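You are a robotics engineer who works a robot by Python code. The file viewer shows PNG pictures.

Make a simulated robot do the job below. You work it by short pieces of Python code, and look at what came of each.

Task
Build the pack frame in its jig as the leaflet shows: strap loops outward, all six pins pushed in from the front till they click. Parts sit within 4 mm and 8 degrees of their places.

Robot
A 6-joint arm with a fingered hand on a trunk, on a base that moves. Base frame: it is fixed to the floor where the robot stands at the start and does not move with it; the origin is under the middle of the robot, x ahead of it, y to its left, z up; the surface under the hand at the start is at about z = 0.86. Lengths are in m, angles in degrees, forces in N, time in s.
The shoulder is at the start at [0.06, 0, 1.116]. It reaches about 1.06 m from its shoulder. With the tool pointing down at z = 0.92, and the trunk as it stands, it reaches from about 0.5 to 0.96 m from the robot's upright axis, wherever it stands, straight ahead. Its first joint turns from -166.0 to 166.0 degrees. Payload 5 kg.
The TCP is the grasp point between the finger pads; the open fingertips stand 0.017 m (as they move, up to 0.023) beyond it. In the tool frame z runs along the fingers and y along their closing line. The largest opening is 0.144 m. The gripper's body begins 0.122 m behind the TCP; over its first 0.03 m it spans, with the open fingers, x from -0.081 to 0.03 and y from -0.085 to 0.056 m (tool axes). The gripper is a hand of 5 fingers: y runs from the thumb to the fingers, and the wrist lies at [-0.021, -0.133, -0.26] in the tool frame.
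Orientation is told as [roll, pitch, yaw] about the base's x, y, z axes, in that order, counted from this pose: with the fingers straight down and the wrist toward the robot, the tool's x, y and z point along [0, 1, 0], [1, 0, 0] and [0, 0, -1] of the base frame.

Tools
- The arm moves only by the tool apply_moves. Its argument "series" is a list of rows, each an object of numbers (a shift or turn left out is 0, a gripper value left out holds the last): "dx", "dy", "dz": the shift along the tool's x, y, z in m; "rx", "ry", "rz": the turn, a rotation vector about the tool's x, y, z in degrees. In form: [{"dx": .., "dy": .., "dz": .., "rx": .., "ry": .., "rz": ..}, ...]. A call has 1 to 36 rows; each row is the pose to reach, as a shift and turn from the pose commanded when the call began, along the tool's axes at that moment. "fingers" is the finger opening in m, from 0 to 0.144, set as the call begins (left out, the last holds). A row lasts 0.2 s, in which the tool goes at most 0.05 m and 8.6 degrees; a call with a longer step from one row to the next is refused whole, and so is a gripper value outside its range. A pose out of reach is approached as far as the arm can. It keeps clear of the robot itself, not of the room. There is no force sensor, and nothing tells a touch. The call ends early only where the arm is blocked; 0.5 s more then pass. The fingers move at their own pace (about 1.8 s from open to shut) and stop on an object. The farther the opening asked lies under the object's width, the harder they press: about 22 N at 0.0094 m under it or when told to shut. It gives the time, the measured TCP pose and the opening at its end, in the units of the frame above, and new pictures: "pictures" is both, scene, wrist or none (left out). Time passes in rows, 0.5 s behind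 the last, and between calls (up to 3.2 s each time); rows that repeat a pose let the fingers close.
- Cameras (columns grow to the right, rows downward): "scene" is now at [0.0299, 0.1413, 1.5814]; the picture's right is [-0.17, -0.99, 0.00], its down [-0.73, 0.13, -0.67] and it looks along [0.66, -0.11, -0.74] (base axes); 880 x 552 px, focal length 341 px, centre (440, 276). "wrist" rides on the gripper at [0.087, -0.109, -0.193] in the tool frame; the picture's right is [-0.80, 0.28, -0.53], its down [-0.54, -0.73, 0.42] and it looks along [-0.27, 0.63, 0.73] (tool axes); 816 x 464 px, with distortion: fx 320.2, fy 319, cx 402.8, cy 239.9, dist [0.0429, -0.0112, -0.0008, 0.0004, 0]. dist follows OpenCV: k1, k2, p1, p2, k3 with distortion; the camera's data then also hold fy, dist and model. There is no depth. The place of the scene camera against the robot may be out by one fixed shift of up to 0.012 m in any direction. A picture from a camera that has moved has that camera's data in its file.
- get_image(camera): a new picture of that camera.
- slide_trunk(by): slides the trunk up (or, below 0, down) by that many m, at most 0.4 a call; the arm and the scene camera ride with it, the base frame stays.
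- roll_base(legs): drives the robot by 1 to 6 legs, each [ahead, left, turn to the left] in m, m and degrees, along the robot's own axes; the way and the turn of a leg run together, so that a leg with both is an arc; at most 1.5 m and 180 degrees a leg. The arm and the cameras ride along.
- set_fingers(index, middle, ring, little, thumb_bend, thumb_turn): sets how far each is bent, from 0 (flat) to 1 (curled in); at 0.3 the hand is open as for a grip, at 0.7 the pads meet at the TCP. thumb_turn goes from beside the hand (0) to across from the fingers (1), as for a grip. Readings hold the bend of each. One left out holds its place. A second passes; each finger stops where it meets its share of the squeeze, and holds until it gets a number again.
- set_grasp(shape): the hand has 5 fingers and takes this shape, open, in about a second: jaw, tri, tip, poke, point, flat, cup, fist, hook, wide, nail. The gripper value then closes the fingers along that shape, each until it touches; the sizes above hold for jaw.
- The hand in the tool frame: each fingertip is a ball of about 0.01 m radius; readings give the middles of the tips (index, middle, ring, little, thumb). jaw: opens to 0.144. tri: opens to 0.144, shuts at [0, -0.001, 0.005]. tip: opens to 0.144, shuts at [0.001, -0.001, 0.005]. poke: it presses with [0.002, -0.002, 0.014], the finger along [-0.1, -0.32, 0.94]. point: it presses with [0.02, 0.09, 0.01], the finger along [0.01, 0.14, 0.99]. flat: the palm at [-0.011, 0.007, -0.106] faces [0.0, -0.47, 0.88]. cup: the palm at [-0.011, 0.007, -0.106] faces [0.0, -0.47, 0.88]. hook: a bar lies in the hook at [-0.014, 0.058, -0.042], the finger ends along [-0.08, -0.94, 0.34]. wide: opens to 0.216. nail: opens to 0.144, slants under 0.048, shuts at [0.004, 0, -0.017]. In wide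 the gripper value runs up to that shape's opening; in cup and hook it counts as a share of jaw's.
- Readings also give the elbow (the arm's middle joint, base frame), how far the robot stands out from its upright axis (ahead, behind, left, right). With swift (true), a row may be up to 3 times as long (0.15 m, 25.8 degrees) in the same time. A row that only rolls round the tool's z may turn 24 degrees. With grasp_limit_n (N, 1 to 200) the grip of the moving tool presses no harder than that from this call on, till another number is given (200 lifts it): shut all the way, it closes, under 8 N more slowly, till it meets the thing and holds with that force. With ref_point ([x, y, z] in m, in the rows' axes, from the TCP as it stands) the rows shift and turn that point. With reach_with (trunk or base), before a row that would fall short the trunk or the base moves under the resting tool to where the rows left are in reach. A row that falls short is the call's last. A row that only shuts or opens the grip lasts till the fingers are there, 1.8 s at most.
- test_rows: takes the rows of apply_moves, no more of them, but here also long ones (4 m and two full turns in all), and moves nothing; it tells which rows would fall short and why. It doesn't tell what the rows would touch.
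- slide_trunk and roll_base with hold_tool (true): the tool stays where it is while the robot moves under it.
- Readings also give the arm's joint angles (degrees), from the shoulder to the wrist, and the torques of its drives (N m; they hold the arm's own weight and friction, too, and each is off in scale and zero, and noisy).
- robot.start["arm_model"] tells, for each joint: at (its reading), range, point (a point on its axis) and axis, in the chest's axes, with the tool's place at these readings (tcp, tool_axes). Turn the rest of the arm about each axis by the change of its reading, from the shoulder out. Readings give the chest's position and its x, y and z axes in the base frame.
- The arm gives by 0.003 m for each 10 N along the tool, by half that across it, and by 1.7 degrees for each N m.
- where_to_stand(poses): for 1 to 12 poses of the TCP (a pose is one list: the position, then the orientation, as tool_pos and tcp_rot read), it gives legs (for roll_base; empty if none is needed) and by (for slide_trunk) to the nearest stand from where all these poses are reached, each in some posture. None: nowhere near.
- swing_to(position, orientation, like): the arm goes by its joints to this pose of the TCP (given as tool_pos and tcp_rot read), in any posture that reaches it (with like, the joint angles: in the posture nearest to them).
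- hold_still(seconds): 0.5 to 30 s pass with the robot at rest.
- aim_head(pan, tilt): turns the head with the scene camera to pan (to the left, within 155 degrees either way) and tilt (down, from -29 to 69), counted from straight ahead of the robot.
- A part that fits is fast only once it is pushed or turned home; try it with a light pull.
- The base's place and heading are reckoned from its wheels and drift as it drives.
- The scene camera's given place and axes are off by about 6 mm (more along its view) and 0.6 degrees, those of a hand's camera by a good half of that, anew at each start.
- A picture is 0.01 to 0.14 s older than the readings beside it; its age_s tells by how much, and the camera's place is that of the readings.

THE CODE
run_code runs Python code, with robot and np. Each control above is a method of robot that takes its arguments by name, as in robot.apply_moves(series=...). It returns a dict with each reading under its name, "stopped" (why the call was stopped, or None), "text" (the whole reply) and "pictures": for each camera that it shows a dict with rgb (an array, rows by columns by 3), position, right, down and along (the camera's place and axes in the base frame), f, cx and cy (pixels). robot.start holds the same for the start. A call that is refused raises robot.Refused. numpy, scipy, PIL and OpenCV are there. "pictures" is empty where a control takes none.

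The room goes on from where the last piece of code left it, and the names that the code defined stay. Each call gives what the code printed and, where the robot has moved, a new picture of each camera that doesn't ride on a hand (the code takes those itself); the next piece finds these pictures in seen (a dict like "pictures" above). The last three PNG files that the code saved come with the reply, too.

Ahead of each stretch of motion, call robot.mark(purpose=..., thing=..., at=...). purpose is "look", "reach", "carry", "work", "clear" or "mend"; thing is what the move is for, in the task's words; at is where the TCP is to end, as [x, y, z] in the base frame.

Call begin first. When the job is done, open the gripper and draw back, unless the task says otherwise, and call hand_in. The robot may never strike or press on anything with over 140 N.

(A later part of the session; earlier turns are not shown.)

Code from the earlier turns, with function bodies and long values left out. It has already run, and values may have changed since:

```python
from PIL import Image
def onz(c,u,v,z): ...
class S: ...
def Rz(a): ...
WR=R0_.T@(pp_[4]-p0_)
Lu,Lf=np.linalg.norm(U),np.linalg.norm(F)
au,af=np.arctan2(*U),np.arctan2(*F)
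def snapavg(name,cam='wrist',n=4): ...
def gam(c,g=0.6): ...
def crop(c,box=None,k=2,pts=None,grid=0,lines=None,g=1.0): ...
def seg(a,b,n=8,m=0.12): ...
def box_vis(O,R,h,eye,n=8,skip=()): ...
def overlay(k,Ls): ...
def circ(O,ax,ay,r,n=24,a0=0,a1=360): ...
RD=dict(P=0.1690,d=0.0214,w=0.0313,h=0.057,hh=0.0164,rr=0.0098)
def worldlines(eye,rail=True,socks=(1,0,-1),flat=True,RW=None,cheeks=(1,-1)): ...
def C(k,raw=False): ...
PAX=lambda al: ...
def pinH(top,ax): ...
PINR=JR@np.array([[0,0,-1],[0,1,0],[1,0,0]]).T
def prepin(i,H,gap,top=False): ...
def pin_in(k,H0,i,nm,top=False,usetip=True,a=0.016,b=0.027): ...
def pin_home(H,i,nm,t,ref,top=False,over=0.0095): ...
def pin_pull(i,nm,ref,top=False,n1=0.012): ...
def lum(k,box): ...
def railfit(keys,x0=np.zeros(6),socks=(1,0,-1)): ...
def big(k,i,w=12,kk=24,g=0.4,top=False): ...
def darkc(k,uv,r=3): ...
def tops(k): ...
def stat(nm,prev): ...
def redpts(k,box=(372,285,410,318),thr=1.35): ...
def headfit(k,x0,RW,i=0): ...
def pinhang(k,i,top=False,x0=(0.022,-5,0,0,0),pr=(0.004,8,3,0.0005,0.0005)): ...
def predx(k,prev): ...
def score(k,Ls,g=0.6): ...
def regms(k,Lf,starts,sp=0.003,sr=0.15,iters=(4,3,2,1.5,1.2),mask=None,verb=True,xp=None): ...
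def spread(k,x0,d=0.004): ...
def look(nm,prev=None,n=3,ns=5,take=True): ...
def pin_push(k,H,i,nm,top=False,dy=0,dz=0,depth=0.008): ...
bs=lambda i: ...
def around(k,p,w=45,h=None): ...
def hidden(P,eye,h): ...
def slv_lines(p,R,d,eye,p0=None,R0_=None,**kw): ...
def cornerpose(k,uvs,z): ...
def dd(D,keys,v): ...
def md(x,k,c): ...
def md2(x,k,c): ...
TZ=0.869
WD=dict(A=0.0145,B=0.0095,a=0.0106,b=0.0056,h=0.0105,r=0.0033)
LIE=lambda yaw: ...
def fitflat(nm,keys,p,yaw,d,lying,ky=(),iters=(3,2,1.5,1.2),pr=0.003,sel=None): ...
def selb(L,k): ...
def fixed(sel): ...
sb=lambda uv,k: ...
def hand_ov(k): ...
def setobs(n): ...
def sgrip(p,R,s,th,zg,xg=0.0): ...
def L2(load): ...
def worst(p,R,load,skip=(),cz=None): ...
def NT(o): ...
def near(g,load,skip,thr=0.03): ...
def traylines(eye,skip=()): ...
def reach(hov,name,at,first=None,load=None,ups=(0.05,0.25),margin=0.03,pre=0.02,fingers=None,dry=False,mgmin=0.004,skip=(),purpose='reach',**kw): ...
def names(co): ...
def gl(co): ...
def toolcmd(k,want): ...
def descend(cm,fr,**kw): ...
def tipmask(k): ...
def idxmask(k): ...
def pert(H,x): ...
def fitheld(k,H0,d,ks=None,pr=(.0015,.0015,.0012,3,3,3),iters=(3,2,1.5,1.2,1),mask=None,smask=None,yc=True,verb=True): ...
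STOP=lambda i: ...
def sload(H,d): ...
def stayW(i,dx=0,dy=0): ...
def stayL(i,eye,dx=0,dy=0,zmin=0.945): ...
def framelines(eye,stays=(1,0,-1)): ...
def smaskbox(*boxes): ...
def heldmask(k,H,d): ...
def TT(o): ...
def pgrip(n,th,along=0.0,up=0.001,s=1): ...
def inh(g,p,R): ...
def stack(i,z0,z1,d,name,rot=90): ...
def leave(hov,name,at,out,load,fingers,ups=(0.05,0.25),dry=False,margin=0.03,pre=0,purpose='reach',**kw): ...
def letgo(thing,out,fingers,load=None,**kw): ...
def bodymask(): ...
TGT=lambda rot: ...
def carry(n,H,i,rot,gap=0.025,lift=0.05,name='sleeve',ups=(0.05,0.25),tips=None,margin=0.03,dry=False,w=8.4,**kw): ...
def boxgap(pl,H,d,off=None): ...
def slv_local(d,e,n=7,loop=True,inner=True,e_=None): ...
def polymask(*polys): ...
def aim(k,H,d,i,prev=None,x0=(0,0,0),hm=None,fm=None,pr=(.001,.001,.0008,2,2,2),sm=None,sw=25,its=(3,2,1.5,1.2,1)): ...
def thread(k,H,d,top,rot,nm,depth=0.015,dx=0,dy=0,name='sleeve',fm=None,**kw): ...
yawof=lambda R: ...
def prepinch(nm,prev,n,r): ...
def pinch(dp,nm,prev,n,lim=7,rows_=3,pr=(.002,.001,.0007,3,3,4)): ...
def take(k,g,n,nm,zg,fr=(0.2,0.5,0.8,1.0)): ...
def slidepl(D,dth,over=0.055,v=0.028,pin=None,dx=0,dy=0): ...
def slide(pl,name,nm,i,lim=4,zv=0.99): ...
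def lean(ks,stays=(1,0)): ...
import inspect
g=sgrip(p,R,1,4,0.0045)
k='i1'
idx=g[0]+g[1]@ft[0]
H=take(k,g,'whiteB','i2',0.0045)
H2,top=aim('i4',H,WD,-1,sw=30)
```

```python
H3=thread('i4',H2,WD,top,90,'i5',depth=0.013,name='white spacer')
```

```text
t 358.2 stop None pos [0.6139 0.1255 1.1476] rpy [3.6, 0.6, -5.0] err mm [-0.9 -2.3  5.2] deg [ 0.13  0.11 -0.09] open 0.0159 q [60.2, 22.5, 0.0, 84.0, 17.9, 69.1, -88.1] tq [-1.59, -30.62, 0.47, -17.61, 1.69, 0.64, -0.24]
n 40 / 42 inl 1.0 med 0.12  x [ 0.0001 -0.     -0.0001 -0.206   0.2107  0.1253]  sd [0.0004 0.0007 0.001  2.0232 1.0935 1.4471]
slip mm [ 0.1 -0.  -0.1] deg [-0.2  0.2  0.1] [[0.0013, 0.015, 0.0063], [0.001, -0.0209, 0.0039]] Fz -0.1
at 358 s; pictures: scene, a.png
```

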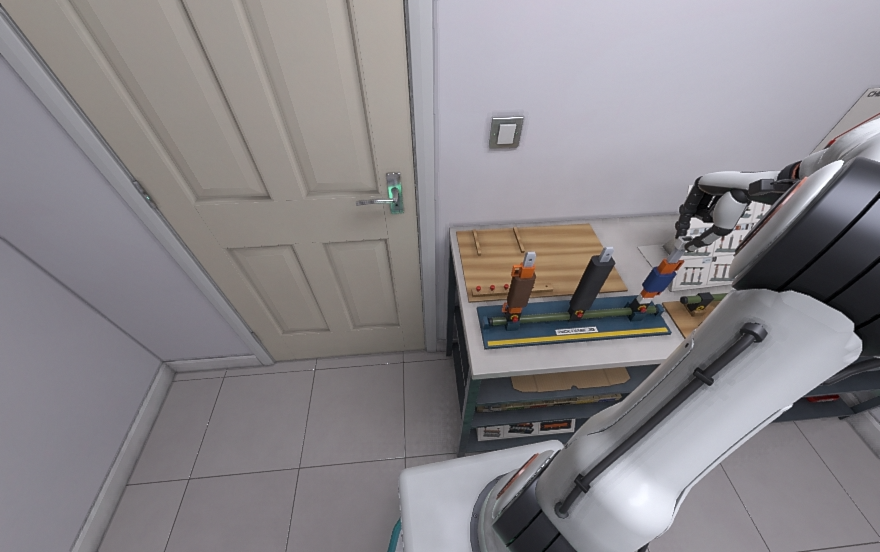

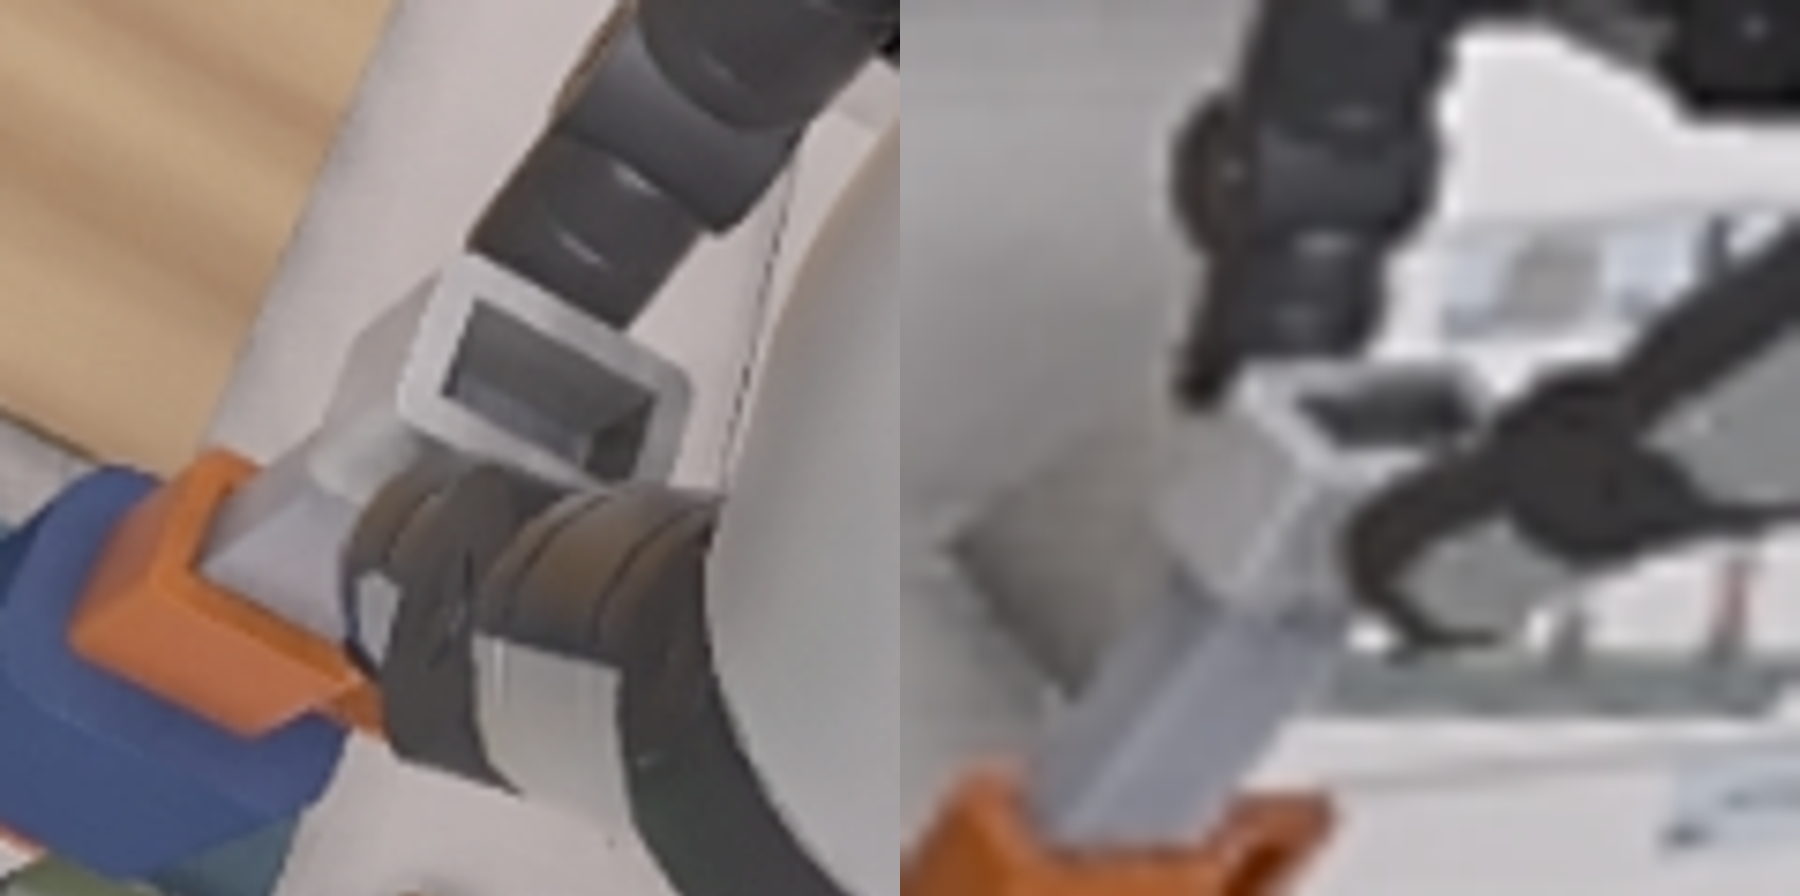

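```python
pl=slidepl(0.0462,0);print(len(pl))
slide(pl,'white spacer','i6',-1,lim=6,zv=1.08)
```

```text
6
near {'stay-1': '17 #6 @1.00'}
t 359.7 stop None pos [0.6142 0.1263 1.1011] rpy [3.6, 0.5, -5.0] err mm [-0.6 -1.5  4.9] deg [ 0.13  0.01 -0.09] open 0.0154 q [60.2, 24.4, 0.0, 87.9, 22.2, 63.5, -90.7] tq [-1.27, -29.56, -0.51, -17.14, 1.45, 0.53, -0.16]
[[0.0013, 0.015, 0.0063], [-0.0002, -0.0208, 0.0042]]
at 360 s; pictures: scene, a.png
```

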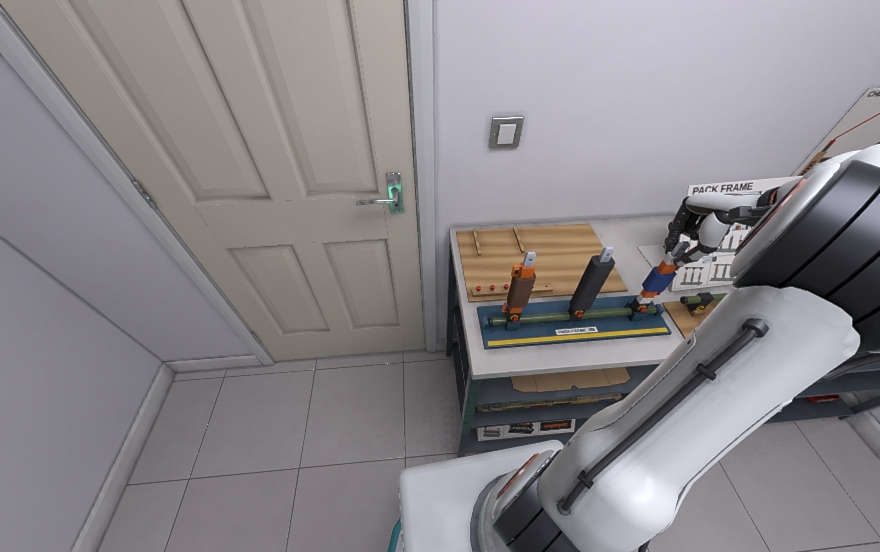

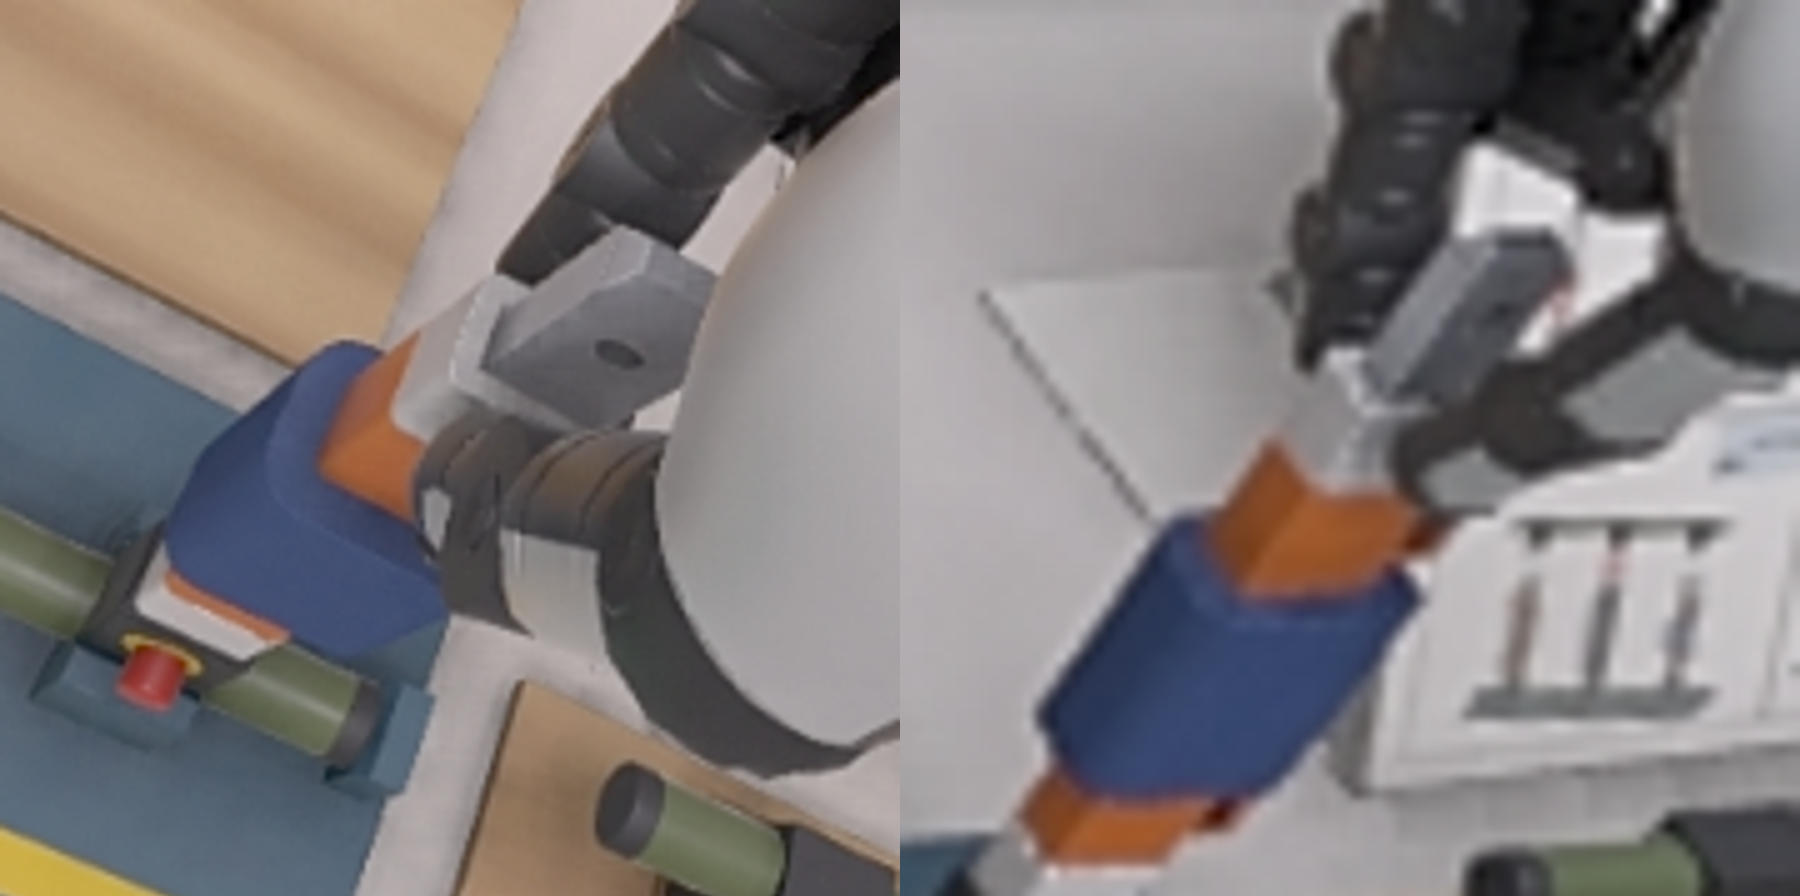

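```python
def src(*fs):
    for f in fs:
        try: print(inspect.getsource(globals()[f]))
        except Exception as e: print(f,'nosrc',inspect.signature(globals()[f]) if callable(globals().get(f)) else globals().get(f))
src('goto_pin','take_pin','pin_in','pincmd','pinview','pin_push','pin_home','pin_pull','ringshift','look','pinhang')
```

```text
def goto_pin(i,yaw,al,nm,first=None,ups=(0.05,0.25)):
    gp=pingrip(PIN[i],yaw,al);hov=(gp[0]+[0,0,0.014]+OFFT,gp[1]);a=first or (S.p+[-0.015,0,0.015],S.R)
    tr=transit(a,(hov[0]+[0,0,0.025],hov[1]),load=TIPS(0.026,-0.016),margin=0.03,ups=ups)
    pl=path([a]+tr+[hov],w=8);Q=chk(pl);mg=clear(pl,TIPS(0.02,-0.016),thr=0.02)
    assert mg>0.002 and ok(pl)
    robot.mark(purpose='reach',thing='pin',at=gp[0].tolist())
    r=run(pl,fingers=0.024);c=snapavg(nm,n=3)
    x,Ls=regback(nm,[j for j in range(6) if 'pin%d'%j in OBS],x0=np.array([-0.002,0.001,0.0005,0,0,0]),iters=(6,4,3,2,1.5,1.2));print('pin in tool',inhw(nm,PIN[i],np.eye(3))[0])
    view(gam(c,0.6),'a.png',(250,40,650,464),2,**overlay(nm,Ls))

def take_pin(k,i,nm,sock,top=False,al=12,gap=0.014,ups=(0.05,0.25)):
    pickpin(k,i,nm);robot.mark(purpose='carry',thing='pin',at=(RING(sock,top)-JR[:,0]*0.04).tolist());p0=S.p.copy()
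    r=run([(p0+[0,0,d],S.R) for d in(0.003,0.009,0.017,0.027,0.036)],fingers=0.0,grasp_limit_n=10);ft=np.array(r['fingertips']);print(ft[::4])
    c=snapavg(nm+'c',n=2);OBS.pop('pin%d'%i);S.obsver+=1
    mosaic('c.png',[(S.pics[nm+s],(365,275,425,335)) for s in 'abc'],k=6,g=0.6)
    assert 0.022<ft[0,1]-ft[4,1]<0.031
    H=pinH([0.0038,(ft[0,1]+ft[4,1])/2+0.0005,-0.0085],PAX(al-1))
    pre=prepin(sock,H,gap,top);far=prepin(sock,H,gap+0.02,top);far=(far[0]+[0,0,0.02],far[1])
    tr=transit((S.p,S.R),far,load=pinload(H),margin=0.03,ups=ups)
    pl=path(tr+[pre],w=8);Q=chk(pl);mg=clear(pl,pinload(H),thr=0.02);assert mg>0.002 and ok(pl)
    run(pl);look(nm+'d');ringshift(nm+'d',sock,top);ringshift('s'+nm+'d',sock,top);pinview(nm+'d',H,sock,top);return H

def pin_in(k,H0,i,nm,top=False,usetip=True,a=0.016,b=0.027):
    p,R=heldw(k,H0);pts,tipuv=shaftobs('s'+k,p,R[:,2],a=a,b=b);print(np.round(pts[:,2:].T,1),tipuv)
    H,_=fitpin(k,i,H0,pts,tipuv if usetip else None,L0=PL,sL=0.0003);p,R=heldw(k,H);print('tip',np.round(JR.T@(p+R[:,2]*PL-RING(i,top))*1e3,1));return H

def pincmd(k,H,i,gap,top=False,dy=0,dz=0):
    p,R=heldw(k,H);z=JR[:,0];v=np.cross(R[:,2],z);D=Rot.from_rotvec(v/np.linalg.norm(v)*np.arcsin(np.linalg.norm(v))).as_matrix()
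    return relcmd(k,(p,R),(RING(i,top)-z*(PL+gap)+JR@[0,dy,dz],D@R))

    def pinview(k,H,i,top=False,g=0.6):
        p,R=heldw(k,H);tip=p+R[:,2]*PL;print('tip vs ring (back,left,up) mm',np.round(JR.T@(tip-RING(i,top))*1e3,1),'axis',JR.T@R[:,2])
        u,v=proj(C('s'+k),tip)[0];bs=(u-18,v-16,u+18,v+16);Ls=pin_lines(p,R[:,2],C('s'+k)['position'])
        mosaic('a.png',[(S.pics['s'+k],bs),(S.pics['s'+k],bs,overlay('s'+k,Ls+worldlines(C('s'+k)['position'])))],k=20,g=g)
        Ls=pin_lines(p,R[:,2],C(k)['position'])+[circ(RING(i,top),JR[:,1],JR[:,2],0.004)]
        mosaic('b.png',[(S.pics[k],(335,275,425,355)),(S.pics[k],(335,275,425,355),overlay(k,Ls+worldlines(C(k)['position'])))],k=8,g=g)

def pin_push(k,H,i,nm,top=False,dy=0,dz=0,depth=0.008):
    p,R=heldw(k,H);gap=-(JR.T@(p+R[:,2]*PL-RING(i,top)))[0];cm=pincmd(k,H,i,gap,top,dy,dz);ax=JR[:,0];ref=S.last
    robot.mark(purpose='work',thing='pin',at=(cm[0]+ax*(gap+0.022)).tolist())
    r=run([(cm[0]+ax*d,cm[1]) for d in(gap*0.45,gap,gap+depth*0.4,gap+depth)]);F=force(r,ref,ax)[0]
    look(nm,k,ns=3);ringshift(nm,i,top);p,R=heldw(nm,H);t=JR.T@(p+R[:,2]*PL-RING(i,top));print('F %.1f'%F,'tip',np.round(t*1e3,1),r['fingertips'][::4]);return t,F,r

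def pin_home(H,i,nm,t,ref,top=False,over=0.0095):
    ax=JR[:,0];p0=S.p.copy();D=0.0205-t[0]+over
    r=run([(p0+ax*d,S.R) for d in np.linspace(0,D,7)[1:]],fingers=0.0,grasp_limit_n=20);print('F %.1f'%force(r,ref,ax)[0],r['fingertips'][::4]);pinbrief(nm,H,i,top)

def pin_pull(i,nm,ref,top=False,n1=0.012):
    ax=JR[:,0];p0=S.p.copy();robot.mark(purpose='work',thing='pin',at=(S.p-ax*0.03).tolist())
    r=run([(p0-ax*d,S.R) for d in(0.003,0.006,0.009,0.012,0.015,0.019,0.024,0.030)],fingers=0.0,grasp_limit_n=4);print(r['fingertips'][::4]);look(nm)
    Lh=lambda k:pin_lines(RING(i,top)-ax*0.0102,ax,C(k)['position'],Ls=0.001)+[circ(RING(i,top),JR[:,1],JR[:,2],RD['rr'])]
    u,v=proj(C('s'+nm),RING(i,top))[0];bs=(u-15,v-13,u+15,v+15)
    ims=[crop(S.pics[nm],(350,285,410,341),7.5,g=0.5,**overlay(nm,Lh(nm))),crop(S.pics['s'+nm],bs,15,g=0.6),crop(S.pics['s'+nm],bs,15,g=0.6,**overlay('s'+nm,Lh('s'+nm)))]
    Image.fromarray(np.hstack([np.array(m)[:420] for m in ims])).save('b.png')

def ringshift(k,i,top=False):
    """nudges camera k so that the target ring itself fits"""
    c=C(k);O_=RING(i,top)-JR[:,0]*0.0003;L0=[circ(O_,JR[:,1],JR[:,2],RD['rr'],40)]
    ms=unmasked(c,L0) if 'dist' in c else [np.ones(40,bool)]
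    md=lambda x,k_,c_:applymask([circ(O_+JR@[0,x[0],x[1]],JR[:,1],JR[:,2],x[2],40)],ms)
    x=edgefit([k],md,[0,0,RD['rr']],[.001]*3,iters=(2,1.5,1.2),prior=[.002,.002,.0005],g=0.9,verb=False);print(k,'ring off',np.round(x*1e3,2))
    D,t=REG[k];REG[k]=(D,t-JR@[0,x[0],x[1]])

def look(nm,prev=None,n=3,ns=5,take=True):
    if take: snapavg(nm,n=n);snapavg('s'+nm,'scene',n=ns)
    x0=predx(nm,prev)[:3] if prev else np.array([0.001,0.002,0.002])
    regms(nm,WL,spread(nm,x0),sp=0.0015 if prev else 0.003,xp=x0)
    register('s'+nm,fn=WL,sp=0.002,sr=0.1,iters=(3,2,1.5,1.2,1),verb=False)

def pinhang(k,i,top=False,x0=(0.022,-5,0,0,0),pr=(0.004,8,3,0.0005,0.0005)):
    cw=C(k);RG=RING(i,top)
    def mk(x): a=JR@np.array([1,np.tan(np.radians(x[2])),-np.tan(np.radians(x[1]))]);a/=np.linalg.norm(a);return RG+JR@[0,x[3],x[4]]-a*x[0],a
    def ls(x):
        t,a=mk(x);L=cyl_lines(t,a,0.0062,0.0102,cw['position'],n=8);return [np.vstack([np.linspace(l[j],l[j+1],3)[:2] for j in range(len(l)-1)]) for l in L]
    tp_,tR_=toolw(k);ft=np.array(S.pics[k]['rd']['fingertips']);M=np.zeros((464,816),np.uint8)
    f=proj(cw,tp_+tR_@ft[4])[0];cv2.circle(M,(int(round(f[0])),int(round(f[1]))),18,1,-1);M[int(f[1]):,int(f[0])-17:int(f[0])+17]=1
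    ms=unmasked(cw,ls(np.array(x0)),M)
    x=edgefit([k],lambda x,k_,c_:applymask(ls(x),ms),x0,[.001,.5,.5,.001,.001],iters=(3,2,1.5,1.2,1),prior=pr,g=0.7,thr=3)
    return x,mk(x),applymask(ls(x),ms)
at 360 s; pictures: none, as the robot has not moved
```

```python
print(np.round(PINR,3),{k:v for k,v in S.last.items() if k not in('pictures','text','fingertips')})
print(S.last['text'][-900:])
Hp=pinH([0.0038,-0.002,-0.0085],PAX(11))
for i in(1,0,-1):
    g=prepin(i,Hp,0.014,True);print(i,np.round(g[0],3),'wrist',np.round(g[0]+g[1]@WR,3),np.round(g[1],2).tolist())
print(C('si6')['position'])
```

```text
[[ 0.     0.079  0.997]
 [ 0.     0.997 -0.079]
 [-1.     0.     0.   ]] {'stopped': None, 'time_s': 359.7, 'tool_pos': [0.6142, 0.1263, 1.1011], 'tcp_rot': [3.6, 0.5, -5.0], 'opening': 0.0154, 'shape': 'tip', 'bend': [0.66, 1.0, 1.0, 1.0, 0.64, 1.0], 'joint angles': [60.2, 24.4, 0.0, 87.9, 22.2, 63.5, -90.7], 'joint torques': [-1.27, -29.56, -0.51, -17.14, 1.45, 0.53, -0.16], 'elbow': [0.2824, 0.4417, 1.479], "joints allow a turn about the tool's z of": [40.0, -70.0], 'trunk travel left (down, up)': [-0.585, 0.005], 'robot x, y, heading': [0.1365, 0.6003, 0.3], 'stands out': [0.542, 0.319, 0.319, 0.575], 'chest position': [0.1309, 0.5969, 1.1751], 'chest axes': [[1.0, 0.0058, -0.0005], [-0.0058, 1.0, 0.001], [0.0005, -0.001, 1.0]], 'head pan, tilt': [-9.7, 48.1]}
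time_s: 359.7
tool_pos: [0.6142, 0.1263, 1.1011]
tcp_rot: [3.6, 0.5, -5.0]
opening: 0.0154
shape: tip
bend: [0.66, 1.0, 1.0, 1.0, 0.64, 1.0]
fingertips: [[0.0013, 0.015, 0.0063], [-0.0119, -0.0033, -0.0834], [-0.0344, -0.0058, -0.0921], [-0.0523, -0.0086, -0.1002], [-0.0002, -0.0208, 0.0042]]
joint angles: [60.2, 24.4, 0.0, 87.9, 22.2, 63.5, -90.7]
joint torques: [-1.27, -29.56, -0.51, -17.14, 1.45, 0.53, -0.16]
elbow: [0.2824, 0.4417, 1.479]
joints allow a turn about the tool's z of: [40.0, -70.0]
trunk travel left (down, up): [-0.585, 0.005]
robot x, y, heading: [0.1365, 0.6003, 0.3]
stands out: [0.542, 0.319, 0.319, 0.575]
chest position: [0.1309, 0.5969, 1.1751]
chest axes: [[1.0, 0.0058, -0.0005], [-0.0058, 1.0, 0.001], [0.0005, -0.001, 1.0]]
head pan, tilt: [-9.7, 48.1]
1 [0.592 0.471 1.121] wrist [0.331 0.358 1.192] [[-0.19, 0.08, 0.98], [0.02, 1.0, -0.08], [-0.98, 0.0, -0.19]]
0 [0.578 0.303 1.121] wrist [0.317 0.19  1.192] [[-0.19, 0.08, 0.98], [0.02, 1.0, -0.08], [-0.98, 0.0, -0.19]]
-1 [0.565 0.135 1.121] wrist [0.304 0.022 1.192] [[-0.19, 0.08, 0.98], [0.02, 1.0, -0.08], [-0.98, 0.0, -0.19]]
[0.1727 0.7349 1.6397]
at 360 s; pictures: none, as the robot has not moved
```

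```python
for l in S.log:
    if l.get('shape')=='tri' and l['time_s']<40: print(l['time_s'],l['tool_pos'],l['opening'],l['fingertips'])
print([ (j['range']) for j in robot.start['arm_model']['joints']] if 'joints' in robot.start['arm_model'] else robot.start['arm_model'])
print(Lu,Lf,au,af,WR)
print([k for k in S.pics][:60])
crop(gam(S.pics['sg0'],0.8),(640,160,880,360),4).save('a.png')
crop(gam(S.pics['g0'],0.8),(220,20,520,350),3).save('b.png')
```

```text
7.7 [0.5202, -0.2192, 1.021] 0.1111 [[0.0119, 0.0647, 0.0067], [-0.0116, 0.0657, 0.0053], [-0.0346, -0.0096, -0.0782], [-0.0526, -0.0122, -0.0881], [0.0, -0.0659, 0.0047]]
10.0 [0.5126, -0.2196, 0.9167] 0.0446 [[0.0113, 0.0332, 0.0048], [-0.0115, 0.0329, 0.0063], [-0.0351, -0.0098, -0.0788], [-0.0526, -0.0122, -0.0881], [0.0002, -0.0341, 0.0041]]
11.5 [0.5131, -0.2191, 0.917] 0.0166 [[0.0134, 0.0177, 0.0062], [-0.0134, 0.0179, 0.0052], [-0.0347, -0.0099, -0.0824], [-0.0508, -0.0109, -0.0905], [-0.0003, -0.0202, 0.0038]]
13.3 [0.5088, -0.2476, 1.0169] 0.0164 [[0.0134, 0.0177, 0.0062], [-0.0142, 0.0166, 0.0054], [-0.0363, -0.0057, -0.0928], [-0.052, -0.0084, -0.1], [-0.0003, -0.0202, 0.0038]]
18.3 [0.6268, 0.2935, 0.9526] 0.0164 [[0.0134, 0.0177, 0.0062], [-0.0142, 0.0166, 0.0054], [-0.0363, -0.0057, -0.0928], [-0.052, -0.0084, -0.1], [-0.0003, -0.0202, 0.0038]]
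20.2 [0.625, 0.2941, 0.9188] 0.0165 [[0.0134, 0.0177, 0.0062], [-0.0125, 0.0183, 0.0048], [-0.0363, -0.0057, -0.0928], [-0.052, -0.0084, -0.1], [-0.0003, -0.0202, 0.0038]]
21.7 [0.6227, 0.2943, 0.9179] 0.0406 [[0.0117, 0.0294, 0.0064], [-0.0116, 0.0304, 0.0051], [-0.0363, -0.0092, -0.0825], [-0.0518, -0.0113, -0.0901], [-0.0012, -0.0319, 0.0038]]
25.5 [0.8769, 0.2948, 0.9349] 0.0289 [[0.0124, 0.024, 0.0062], [-0.012, 0.0259, 0.0048], [-0.0349, -0.0092, -0.0787], [-0.0504, -0.0115, -0.0881], [-0.0004, -0.0262, 0.0037]]
26.9 [0.881, 0.2923, 0.8859] 0.0288 [[0.0124, 0.024, 0.0062], [-0.0124, 0.0238, 0.0043], [-0.0349, -0.0092, -0.0787], [-0.0504, -0.0115, -0.0881], [-0.0004, -0.0262, 0.0037]]
28.4 [0.8812, 0.2923, 0.8856] 0.0117 [[0.0132, 0.0156, 0.0058], [-0.0133, 0.0151, 0.0048], [-0.0354, -0.0093, -0.0873], [-0.051, -0.0096, -0.0949], [-0.0002, -0.0187, 0.0037]]
29.6 [0.8805, 0.2941, 0.924] 0.0076 [[0.0109, 0.0071, 0.004], [-0.012, 0.0144, 0.0051], [-0.036, -0.007, -0.0917], [-0.0516, -0.0068, -0.1], [-0.0005, -0.0081, 0.0024]]
31.2 [0.8793, 0.2953, 0.8927] 0.0076 [[0.0109, 0.0071, 0.004], [-0.012, 0.0144, 0.0051], [-0.036, -0.007, -0.0917], [-0.0516, -0.0068, -0.1], [-0.0005, -0.0081, 0.0024]]
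32.5 [0.8793, 0.2952, 0.8929] 0.0279 [[0.0128, 0.0241, 0.0046], [-0.012, 0.0237, 0.0053], [-0.0347, -0.0105, -0.0786], [-0.0527, -0.0114, -0.0888], [-0.0002, -0.0257, 0.0043]]
33.8 [0.879, 0.2963, 0.9607] 0.0279 [[0.0128, 0.0241, 0.0046], [-0.012, 0.0237, 0.0053], [-0.0347, -0.0105, -0.0786], [-0.0505, -0.0117, -0.0875], [-0.0002, -0.0257, 0.0043]]
{'at': [-7.79, -17.31, 0.0, 115.91, -20.41, 52.25, -2.84], 'range': [[-164.0, 164.0], [-84.0, 118.0], [0.0, 0.0], [2.0, 147.0], [-164.0, 164.0], [-164.0, 164.0], [-172.0, 172.0]], 'point': [[0.0596, -0.0005, -0.1714], [0.0596, -0.0006, 0.0003], [0.0283, -0.0049, 0.1016], [-0.0078, -0.0099, 0.3496], [0.1266, 0.0084, 0.3687], [0.3999, 0.0458, 0.3271], [0.4421, 0.0459, 0.2712]], 'axis': [[0.0004, 0.0005, -1.0], [-0.1355, 0.9908, 0.0005], [0.0, 0.0, 0.0], [-0.1355, 0.9908, 0.0005], [0.9797, 0.1341, -0.1492], [0.3354, 0.8651, -0.3729], [0.6022, 0.0006, -0.7983]], 'slides': [False, False, False, False, False, False, False], 'tcp': [0.5334, 0.0673, 0.067], 'tool_axes': [[-0.0001, 1.0, 0.0007], [1.0, 0.0001, 0.0005], [0.0005, 0.0007, -1.0]]}
0.3561418256818482 0.41207830566531894 0.10972698888407617 -0.09551539117169794 [-0.0213 -0.1334 -0.2602]
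['w0', 's0', 'leaf', 's1', 'r1', 's2', 'r2', 'r3', 'j1', 's3', 'j2', 'j3', 't1', 't2', 't3', 't4', 't5', 't6', 't7', 't8', 't9', 't10', 't11', 't12', 't13', 'u1', 'su1', 'u2', 'su2', 'u3', 'su3', 'v1', 'v2', 'v3', 'v4', 'sv4', 'v5', 'sv5', 'sx', 'x', 'x1', 'x2', 'x3', 'sx3', 'x4', 'sx4', 'x5', 'sx5', 'p1', 'p2a', 'p2b', 'p3', 'p4', 'sp4', 'p5', 'sp5', 'p6', 'sp6', 'p7', 'sp7']
at 360 s; pictures: a.png, b.png
```

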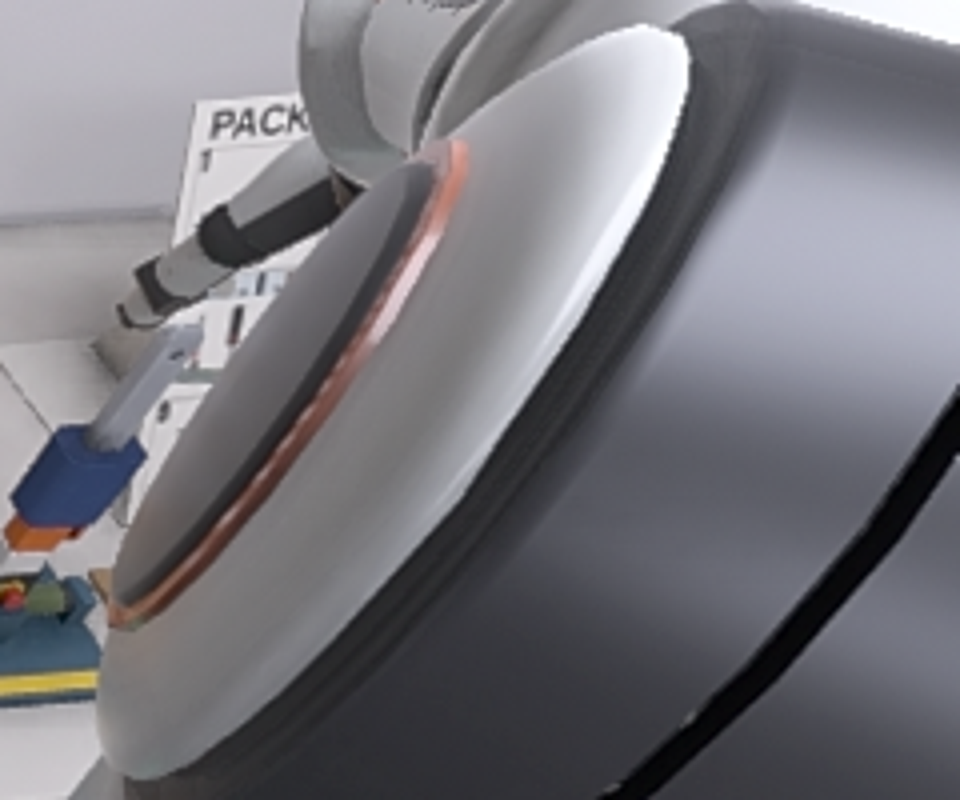

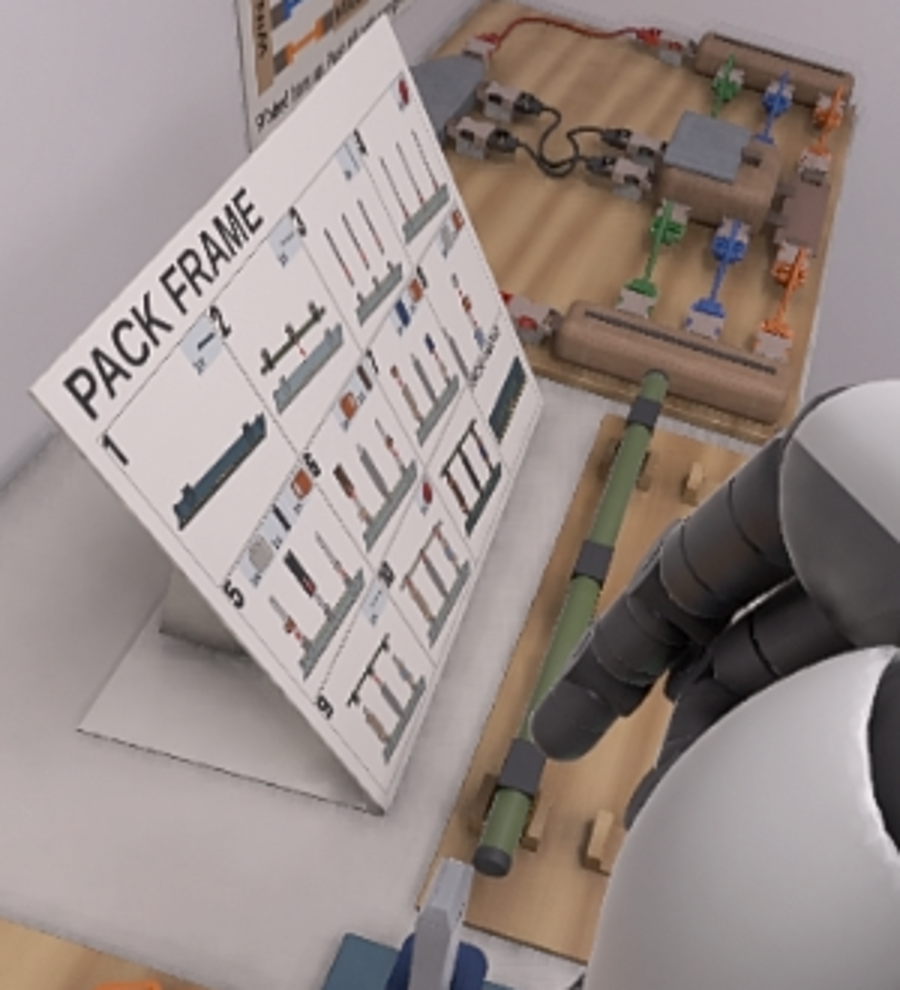

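```python
sk=[k for k in S.pics if 'dist' not in S.pics[k]];print(sk)
ims=[np.array(crop(S.pics[k],(640,160,880,360),1.0)) for k in sk[3:][:42]]
while len(ims)%7: ims.append(np.zeros_like(ims[0]))
Image.fromarray(np.vstack([np.hstack(ims[i:i+7]) for i in range(0,len(ims),7)])).save('a.png')
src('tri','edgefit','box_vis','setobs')
```

```text
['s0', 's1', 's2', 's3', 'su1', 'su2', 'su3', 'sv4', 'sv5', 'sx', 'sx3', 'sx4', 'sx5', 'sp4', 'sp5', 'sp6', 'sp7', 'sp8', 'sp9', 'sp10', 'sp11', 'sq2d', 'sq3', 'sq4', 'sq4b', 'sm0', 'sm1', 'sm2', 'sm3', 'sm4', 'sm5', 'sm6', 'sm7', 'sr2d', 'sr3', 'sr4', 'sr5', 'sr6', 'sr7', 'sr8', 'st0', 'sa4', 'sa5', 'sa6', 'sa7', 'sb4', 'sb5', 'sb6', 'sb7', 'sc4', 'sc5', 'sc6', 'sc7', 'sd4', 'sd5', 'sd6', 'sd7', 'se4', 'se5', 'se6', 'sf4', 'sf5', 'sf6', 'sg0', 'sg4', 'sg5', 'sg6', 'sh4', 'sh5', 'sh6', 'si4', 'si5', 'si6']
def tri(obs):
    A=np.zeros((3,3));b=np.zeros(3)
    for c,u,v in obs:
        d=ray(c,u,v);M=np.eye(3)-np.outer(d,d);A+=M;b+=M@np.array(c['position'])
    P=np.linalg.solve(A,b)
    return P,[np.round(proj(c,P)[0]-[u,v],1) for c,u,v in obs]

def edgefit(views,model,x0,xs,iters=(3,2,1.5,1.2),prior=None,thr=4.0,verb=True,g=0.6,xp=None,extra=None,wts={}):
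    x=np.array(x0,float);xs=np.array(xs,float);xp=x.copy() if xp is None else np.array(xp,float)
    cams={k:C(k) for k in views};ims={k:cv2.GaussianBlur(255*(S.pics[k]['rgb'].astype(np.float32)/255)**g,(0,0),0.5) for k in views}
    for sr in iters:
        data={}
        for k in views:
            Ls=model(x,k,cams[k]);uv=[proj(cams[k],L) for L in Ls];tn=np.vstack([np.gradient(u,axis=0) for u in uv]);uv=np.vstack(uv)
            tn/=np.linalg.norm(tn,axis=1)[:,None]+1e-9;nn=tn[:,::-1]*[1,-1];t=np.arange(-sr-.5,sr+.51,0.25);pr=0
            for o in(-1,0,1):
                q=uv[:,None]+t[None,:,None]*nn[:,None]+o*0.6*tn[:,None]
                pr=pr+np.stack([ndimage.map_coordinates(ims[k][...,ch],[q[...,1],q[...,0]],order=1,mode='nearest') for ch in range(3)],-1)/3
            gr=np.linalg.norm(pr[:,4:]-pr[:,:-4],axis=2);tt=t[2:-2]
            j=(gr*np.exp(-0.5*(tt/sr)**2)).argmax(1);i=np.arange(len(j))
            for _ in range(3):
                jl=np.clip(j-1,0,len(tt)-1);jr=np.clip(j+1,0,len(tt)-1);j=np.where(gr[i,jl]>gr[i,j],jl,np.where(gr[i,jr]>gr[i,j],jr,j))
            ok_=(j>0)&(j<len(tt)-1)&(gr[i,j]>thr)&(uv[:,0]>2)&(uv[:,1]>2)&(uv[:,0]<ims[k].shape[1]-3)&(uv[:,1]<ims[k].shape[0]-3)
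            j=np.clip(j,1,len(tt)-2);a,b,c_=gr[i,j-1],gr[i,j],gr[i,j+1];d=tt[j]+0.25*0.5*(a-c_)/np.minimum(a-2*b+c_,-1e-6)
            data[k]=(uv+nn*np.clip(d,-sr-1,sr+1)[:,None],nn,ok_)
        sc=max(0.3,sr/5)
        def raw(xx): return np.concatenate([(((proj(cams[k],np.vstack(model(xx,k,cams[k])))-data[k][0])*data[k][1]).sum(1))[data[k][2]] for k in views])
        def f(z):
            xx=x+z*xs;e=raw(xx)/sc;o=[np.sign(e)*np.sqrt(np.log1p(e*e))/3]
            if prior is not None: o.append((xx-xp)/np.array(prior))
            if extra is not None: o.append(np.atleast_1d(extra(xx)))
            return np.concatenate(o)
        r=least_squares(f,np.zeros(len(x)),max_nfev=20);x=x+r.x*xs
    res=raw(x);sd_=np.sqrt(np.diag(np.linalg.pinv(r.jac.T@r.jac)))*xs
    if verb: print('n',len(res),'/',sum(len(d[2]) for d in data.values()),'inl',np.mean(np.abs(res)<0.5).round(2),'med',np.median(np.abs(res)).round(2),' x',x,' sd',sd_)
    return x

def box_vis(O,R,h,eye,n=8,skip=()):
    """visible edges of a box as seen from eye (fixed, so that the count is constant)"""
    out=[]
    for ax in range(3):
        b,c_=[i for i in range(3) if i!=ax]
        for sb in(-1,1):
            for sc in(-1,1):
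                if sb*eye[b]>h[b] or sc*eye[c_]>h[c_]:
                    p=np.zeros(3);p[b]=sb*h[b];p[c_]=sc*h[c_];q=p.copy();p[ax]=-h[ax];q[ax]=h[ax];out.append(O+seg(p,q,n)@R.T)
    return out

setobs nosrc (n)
at 360 s; pictures: a.png
```

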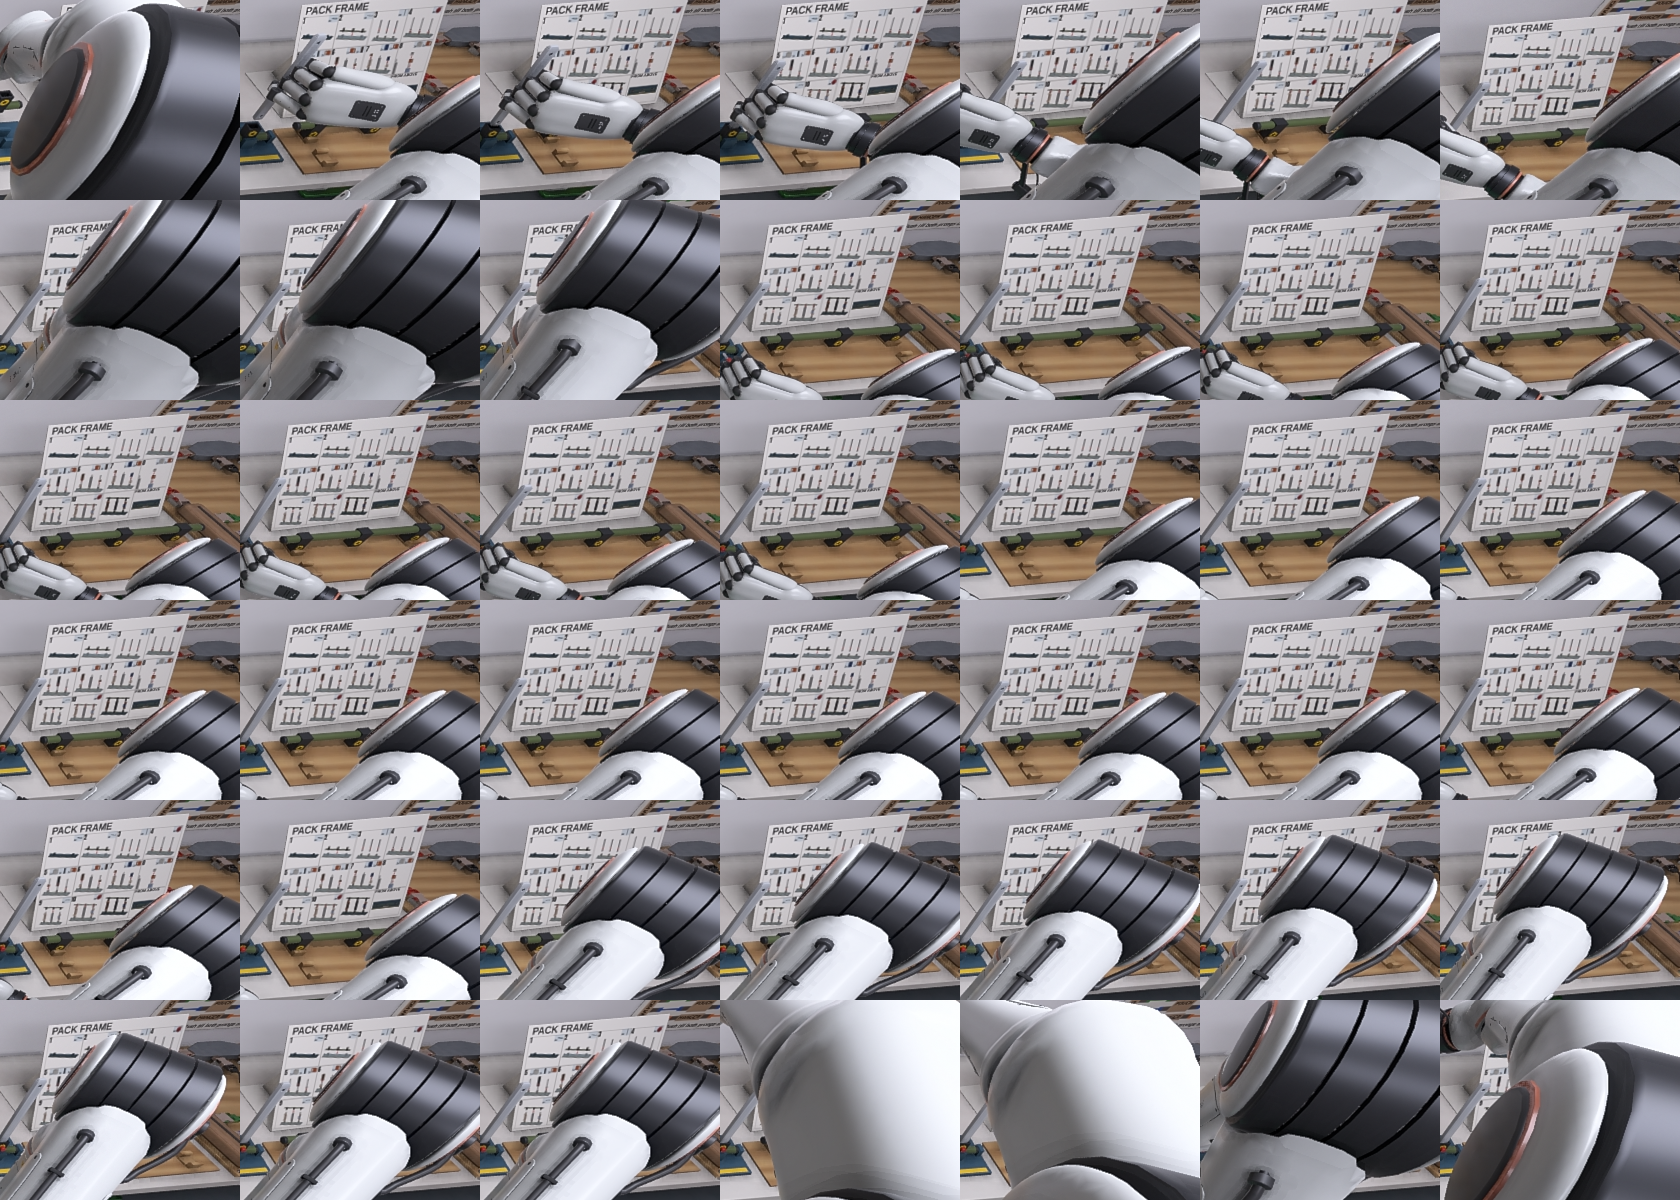

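```python
regms('g0',lambda e:worldlines(e,socks=(-1,))+stayL(-1,e,zmin=1.05),spread('g0',[0,0.002,0],0.003),mask=idxmask('g0'),iters=(4,3,2,1.5,1.2))
def tube_lines(O_,R_,eye,spans=((0.02,0.15),(-0.15,-0.02),(0.19,0.21),(-0.21,-0.19)),r=0.0105,zc=-0.0125):
    c=O_+R_@[0,0,zc];ax=R_[:,1];v=eye-c;v=v-ax*(v@ax);D_=np.linalg.norm(v);v/=D_;n=np.cross(ax,v);s=r/D_;o=[]
    for sg in(1,-1):
        q=c+r*(s*v+sg*np.sqrt(1-s*s)*n)
        for a,b in spans: o.append(seg(q+ax*a,q+ax*b,12 if abs(a-b)>0.05 else 4))
    return o
def trail(O_,R_,eye,e0,socks=(1,0,-1),r=0.0105,zc=-0.0125,D=RD,spans=None):
    """top rail: origin at the middle block's top, sockets down. e0: eye in the rail's frame (fixes which edges show)"""
    Ls=[]
    for i in socks:
        cen=np.array([0,i*D['P'],-D['h']/2]);Ls+=box_vis(O_+R_@cen,R_,np.array([D['d'],D['w'],D['h']])/2,e0-cen)
        if e0[0]<-0.03: Ls.append(circ(O_+R_@[-D['d']/2-0.0003,i*D['P'],-(D['h']-D['hh'])],R_[:,1],R_[:,2],D['rr']))
    return Ls+(tube_lines(O_,R_,eye,r=r,zc=zc) if spans is None else tube_lines(O_,R_,eye,spans,r=r,zc=zc))
O0=np.array([0.584,-0.214,0.934]);Rr0=Rz(-4.2);ks=['sp5','g0','g1']
E0={k:Rr0.T@(C(k)['position']-O0) for k in ks}
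def pose_(x): return O0+x[:3],Rr0@Rz(x[3])
def ovs(x):
    ims=[]
    for k,bx,s in (('sp5',(675,275,855,335),10),('g0',(360,125,480,325),4),('g1',(550,5,670,155),800/150)):
        ims.append(np.array(crop(gam(S.pics[k],0.7),bx,s,**overlay(k,trail(*pose_(x),C(k)['position'],E0[k],r=x[4],zc=x[5])))))
    Image.fromarray(ims[0]).save('a.png');Image.fromarray(np.hstack([ims[1][:798],ims[2][:798]])).save('b.png')
ovs(np.array([0,0,0,0,0.0105,-0.0125]))
```

```text
g0 scores [18.  18.  17.2 17.2  8. ] x [-3.71  3.79 -0.71  0.08 -0.01 -0.01]
at 360 s; pictures: a.png, b.png
```

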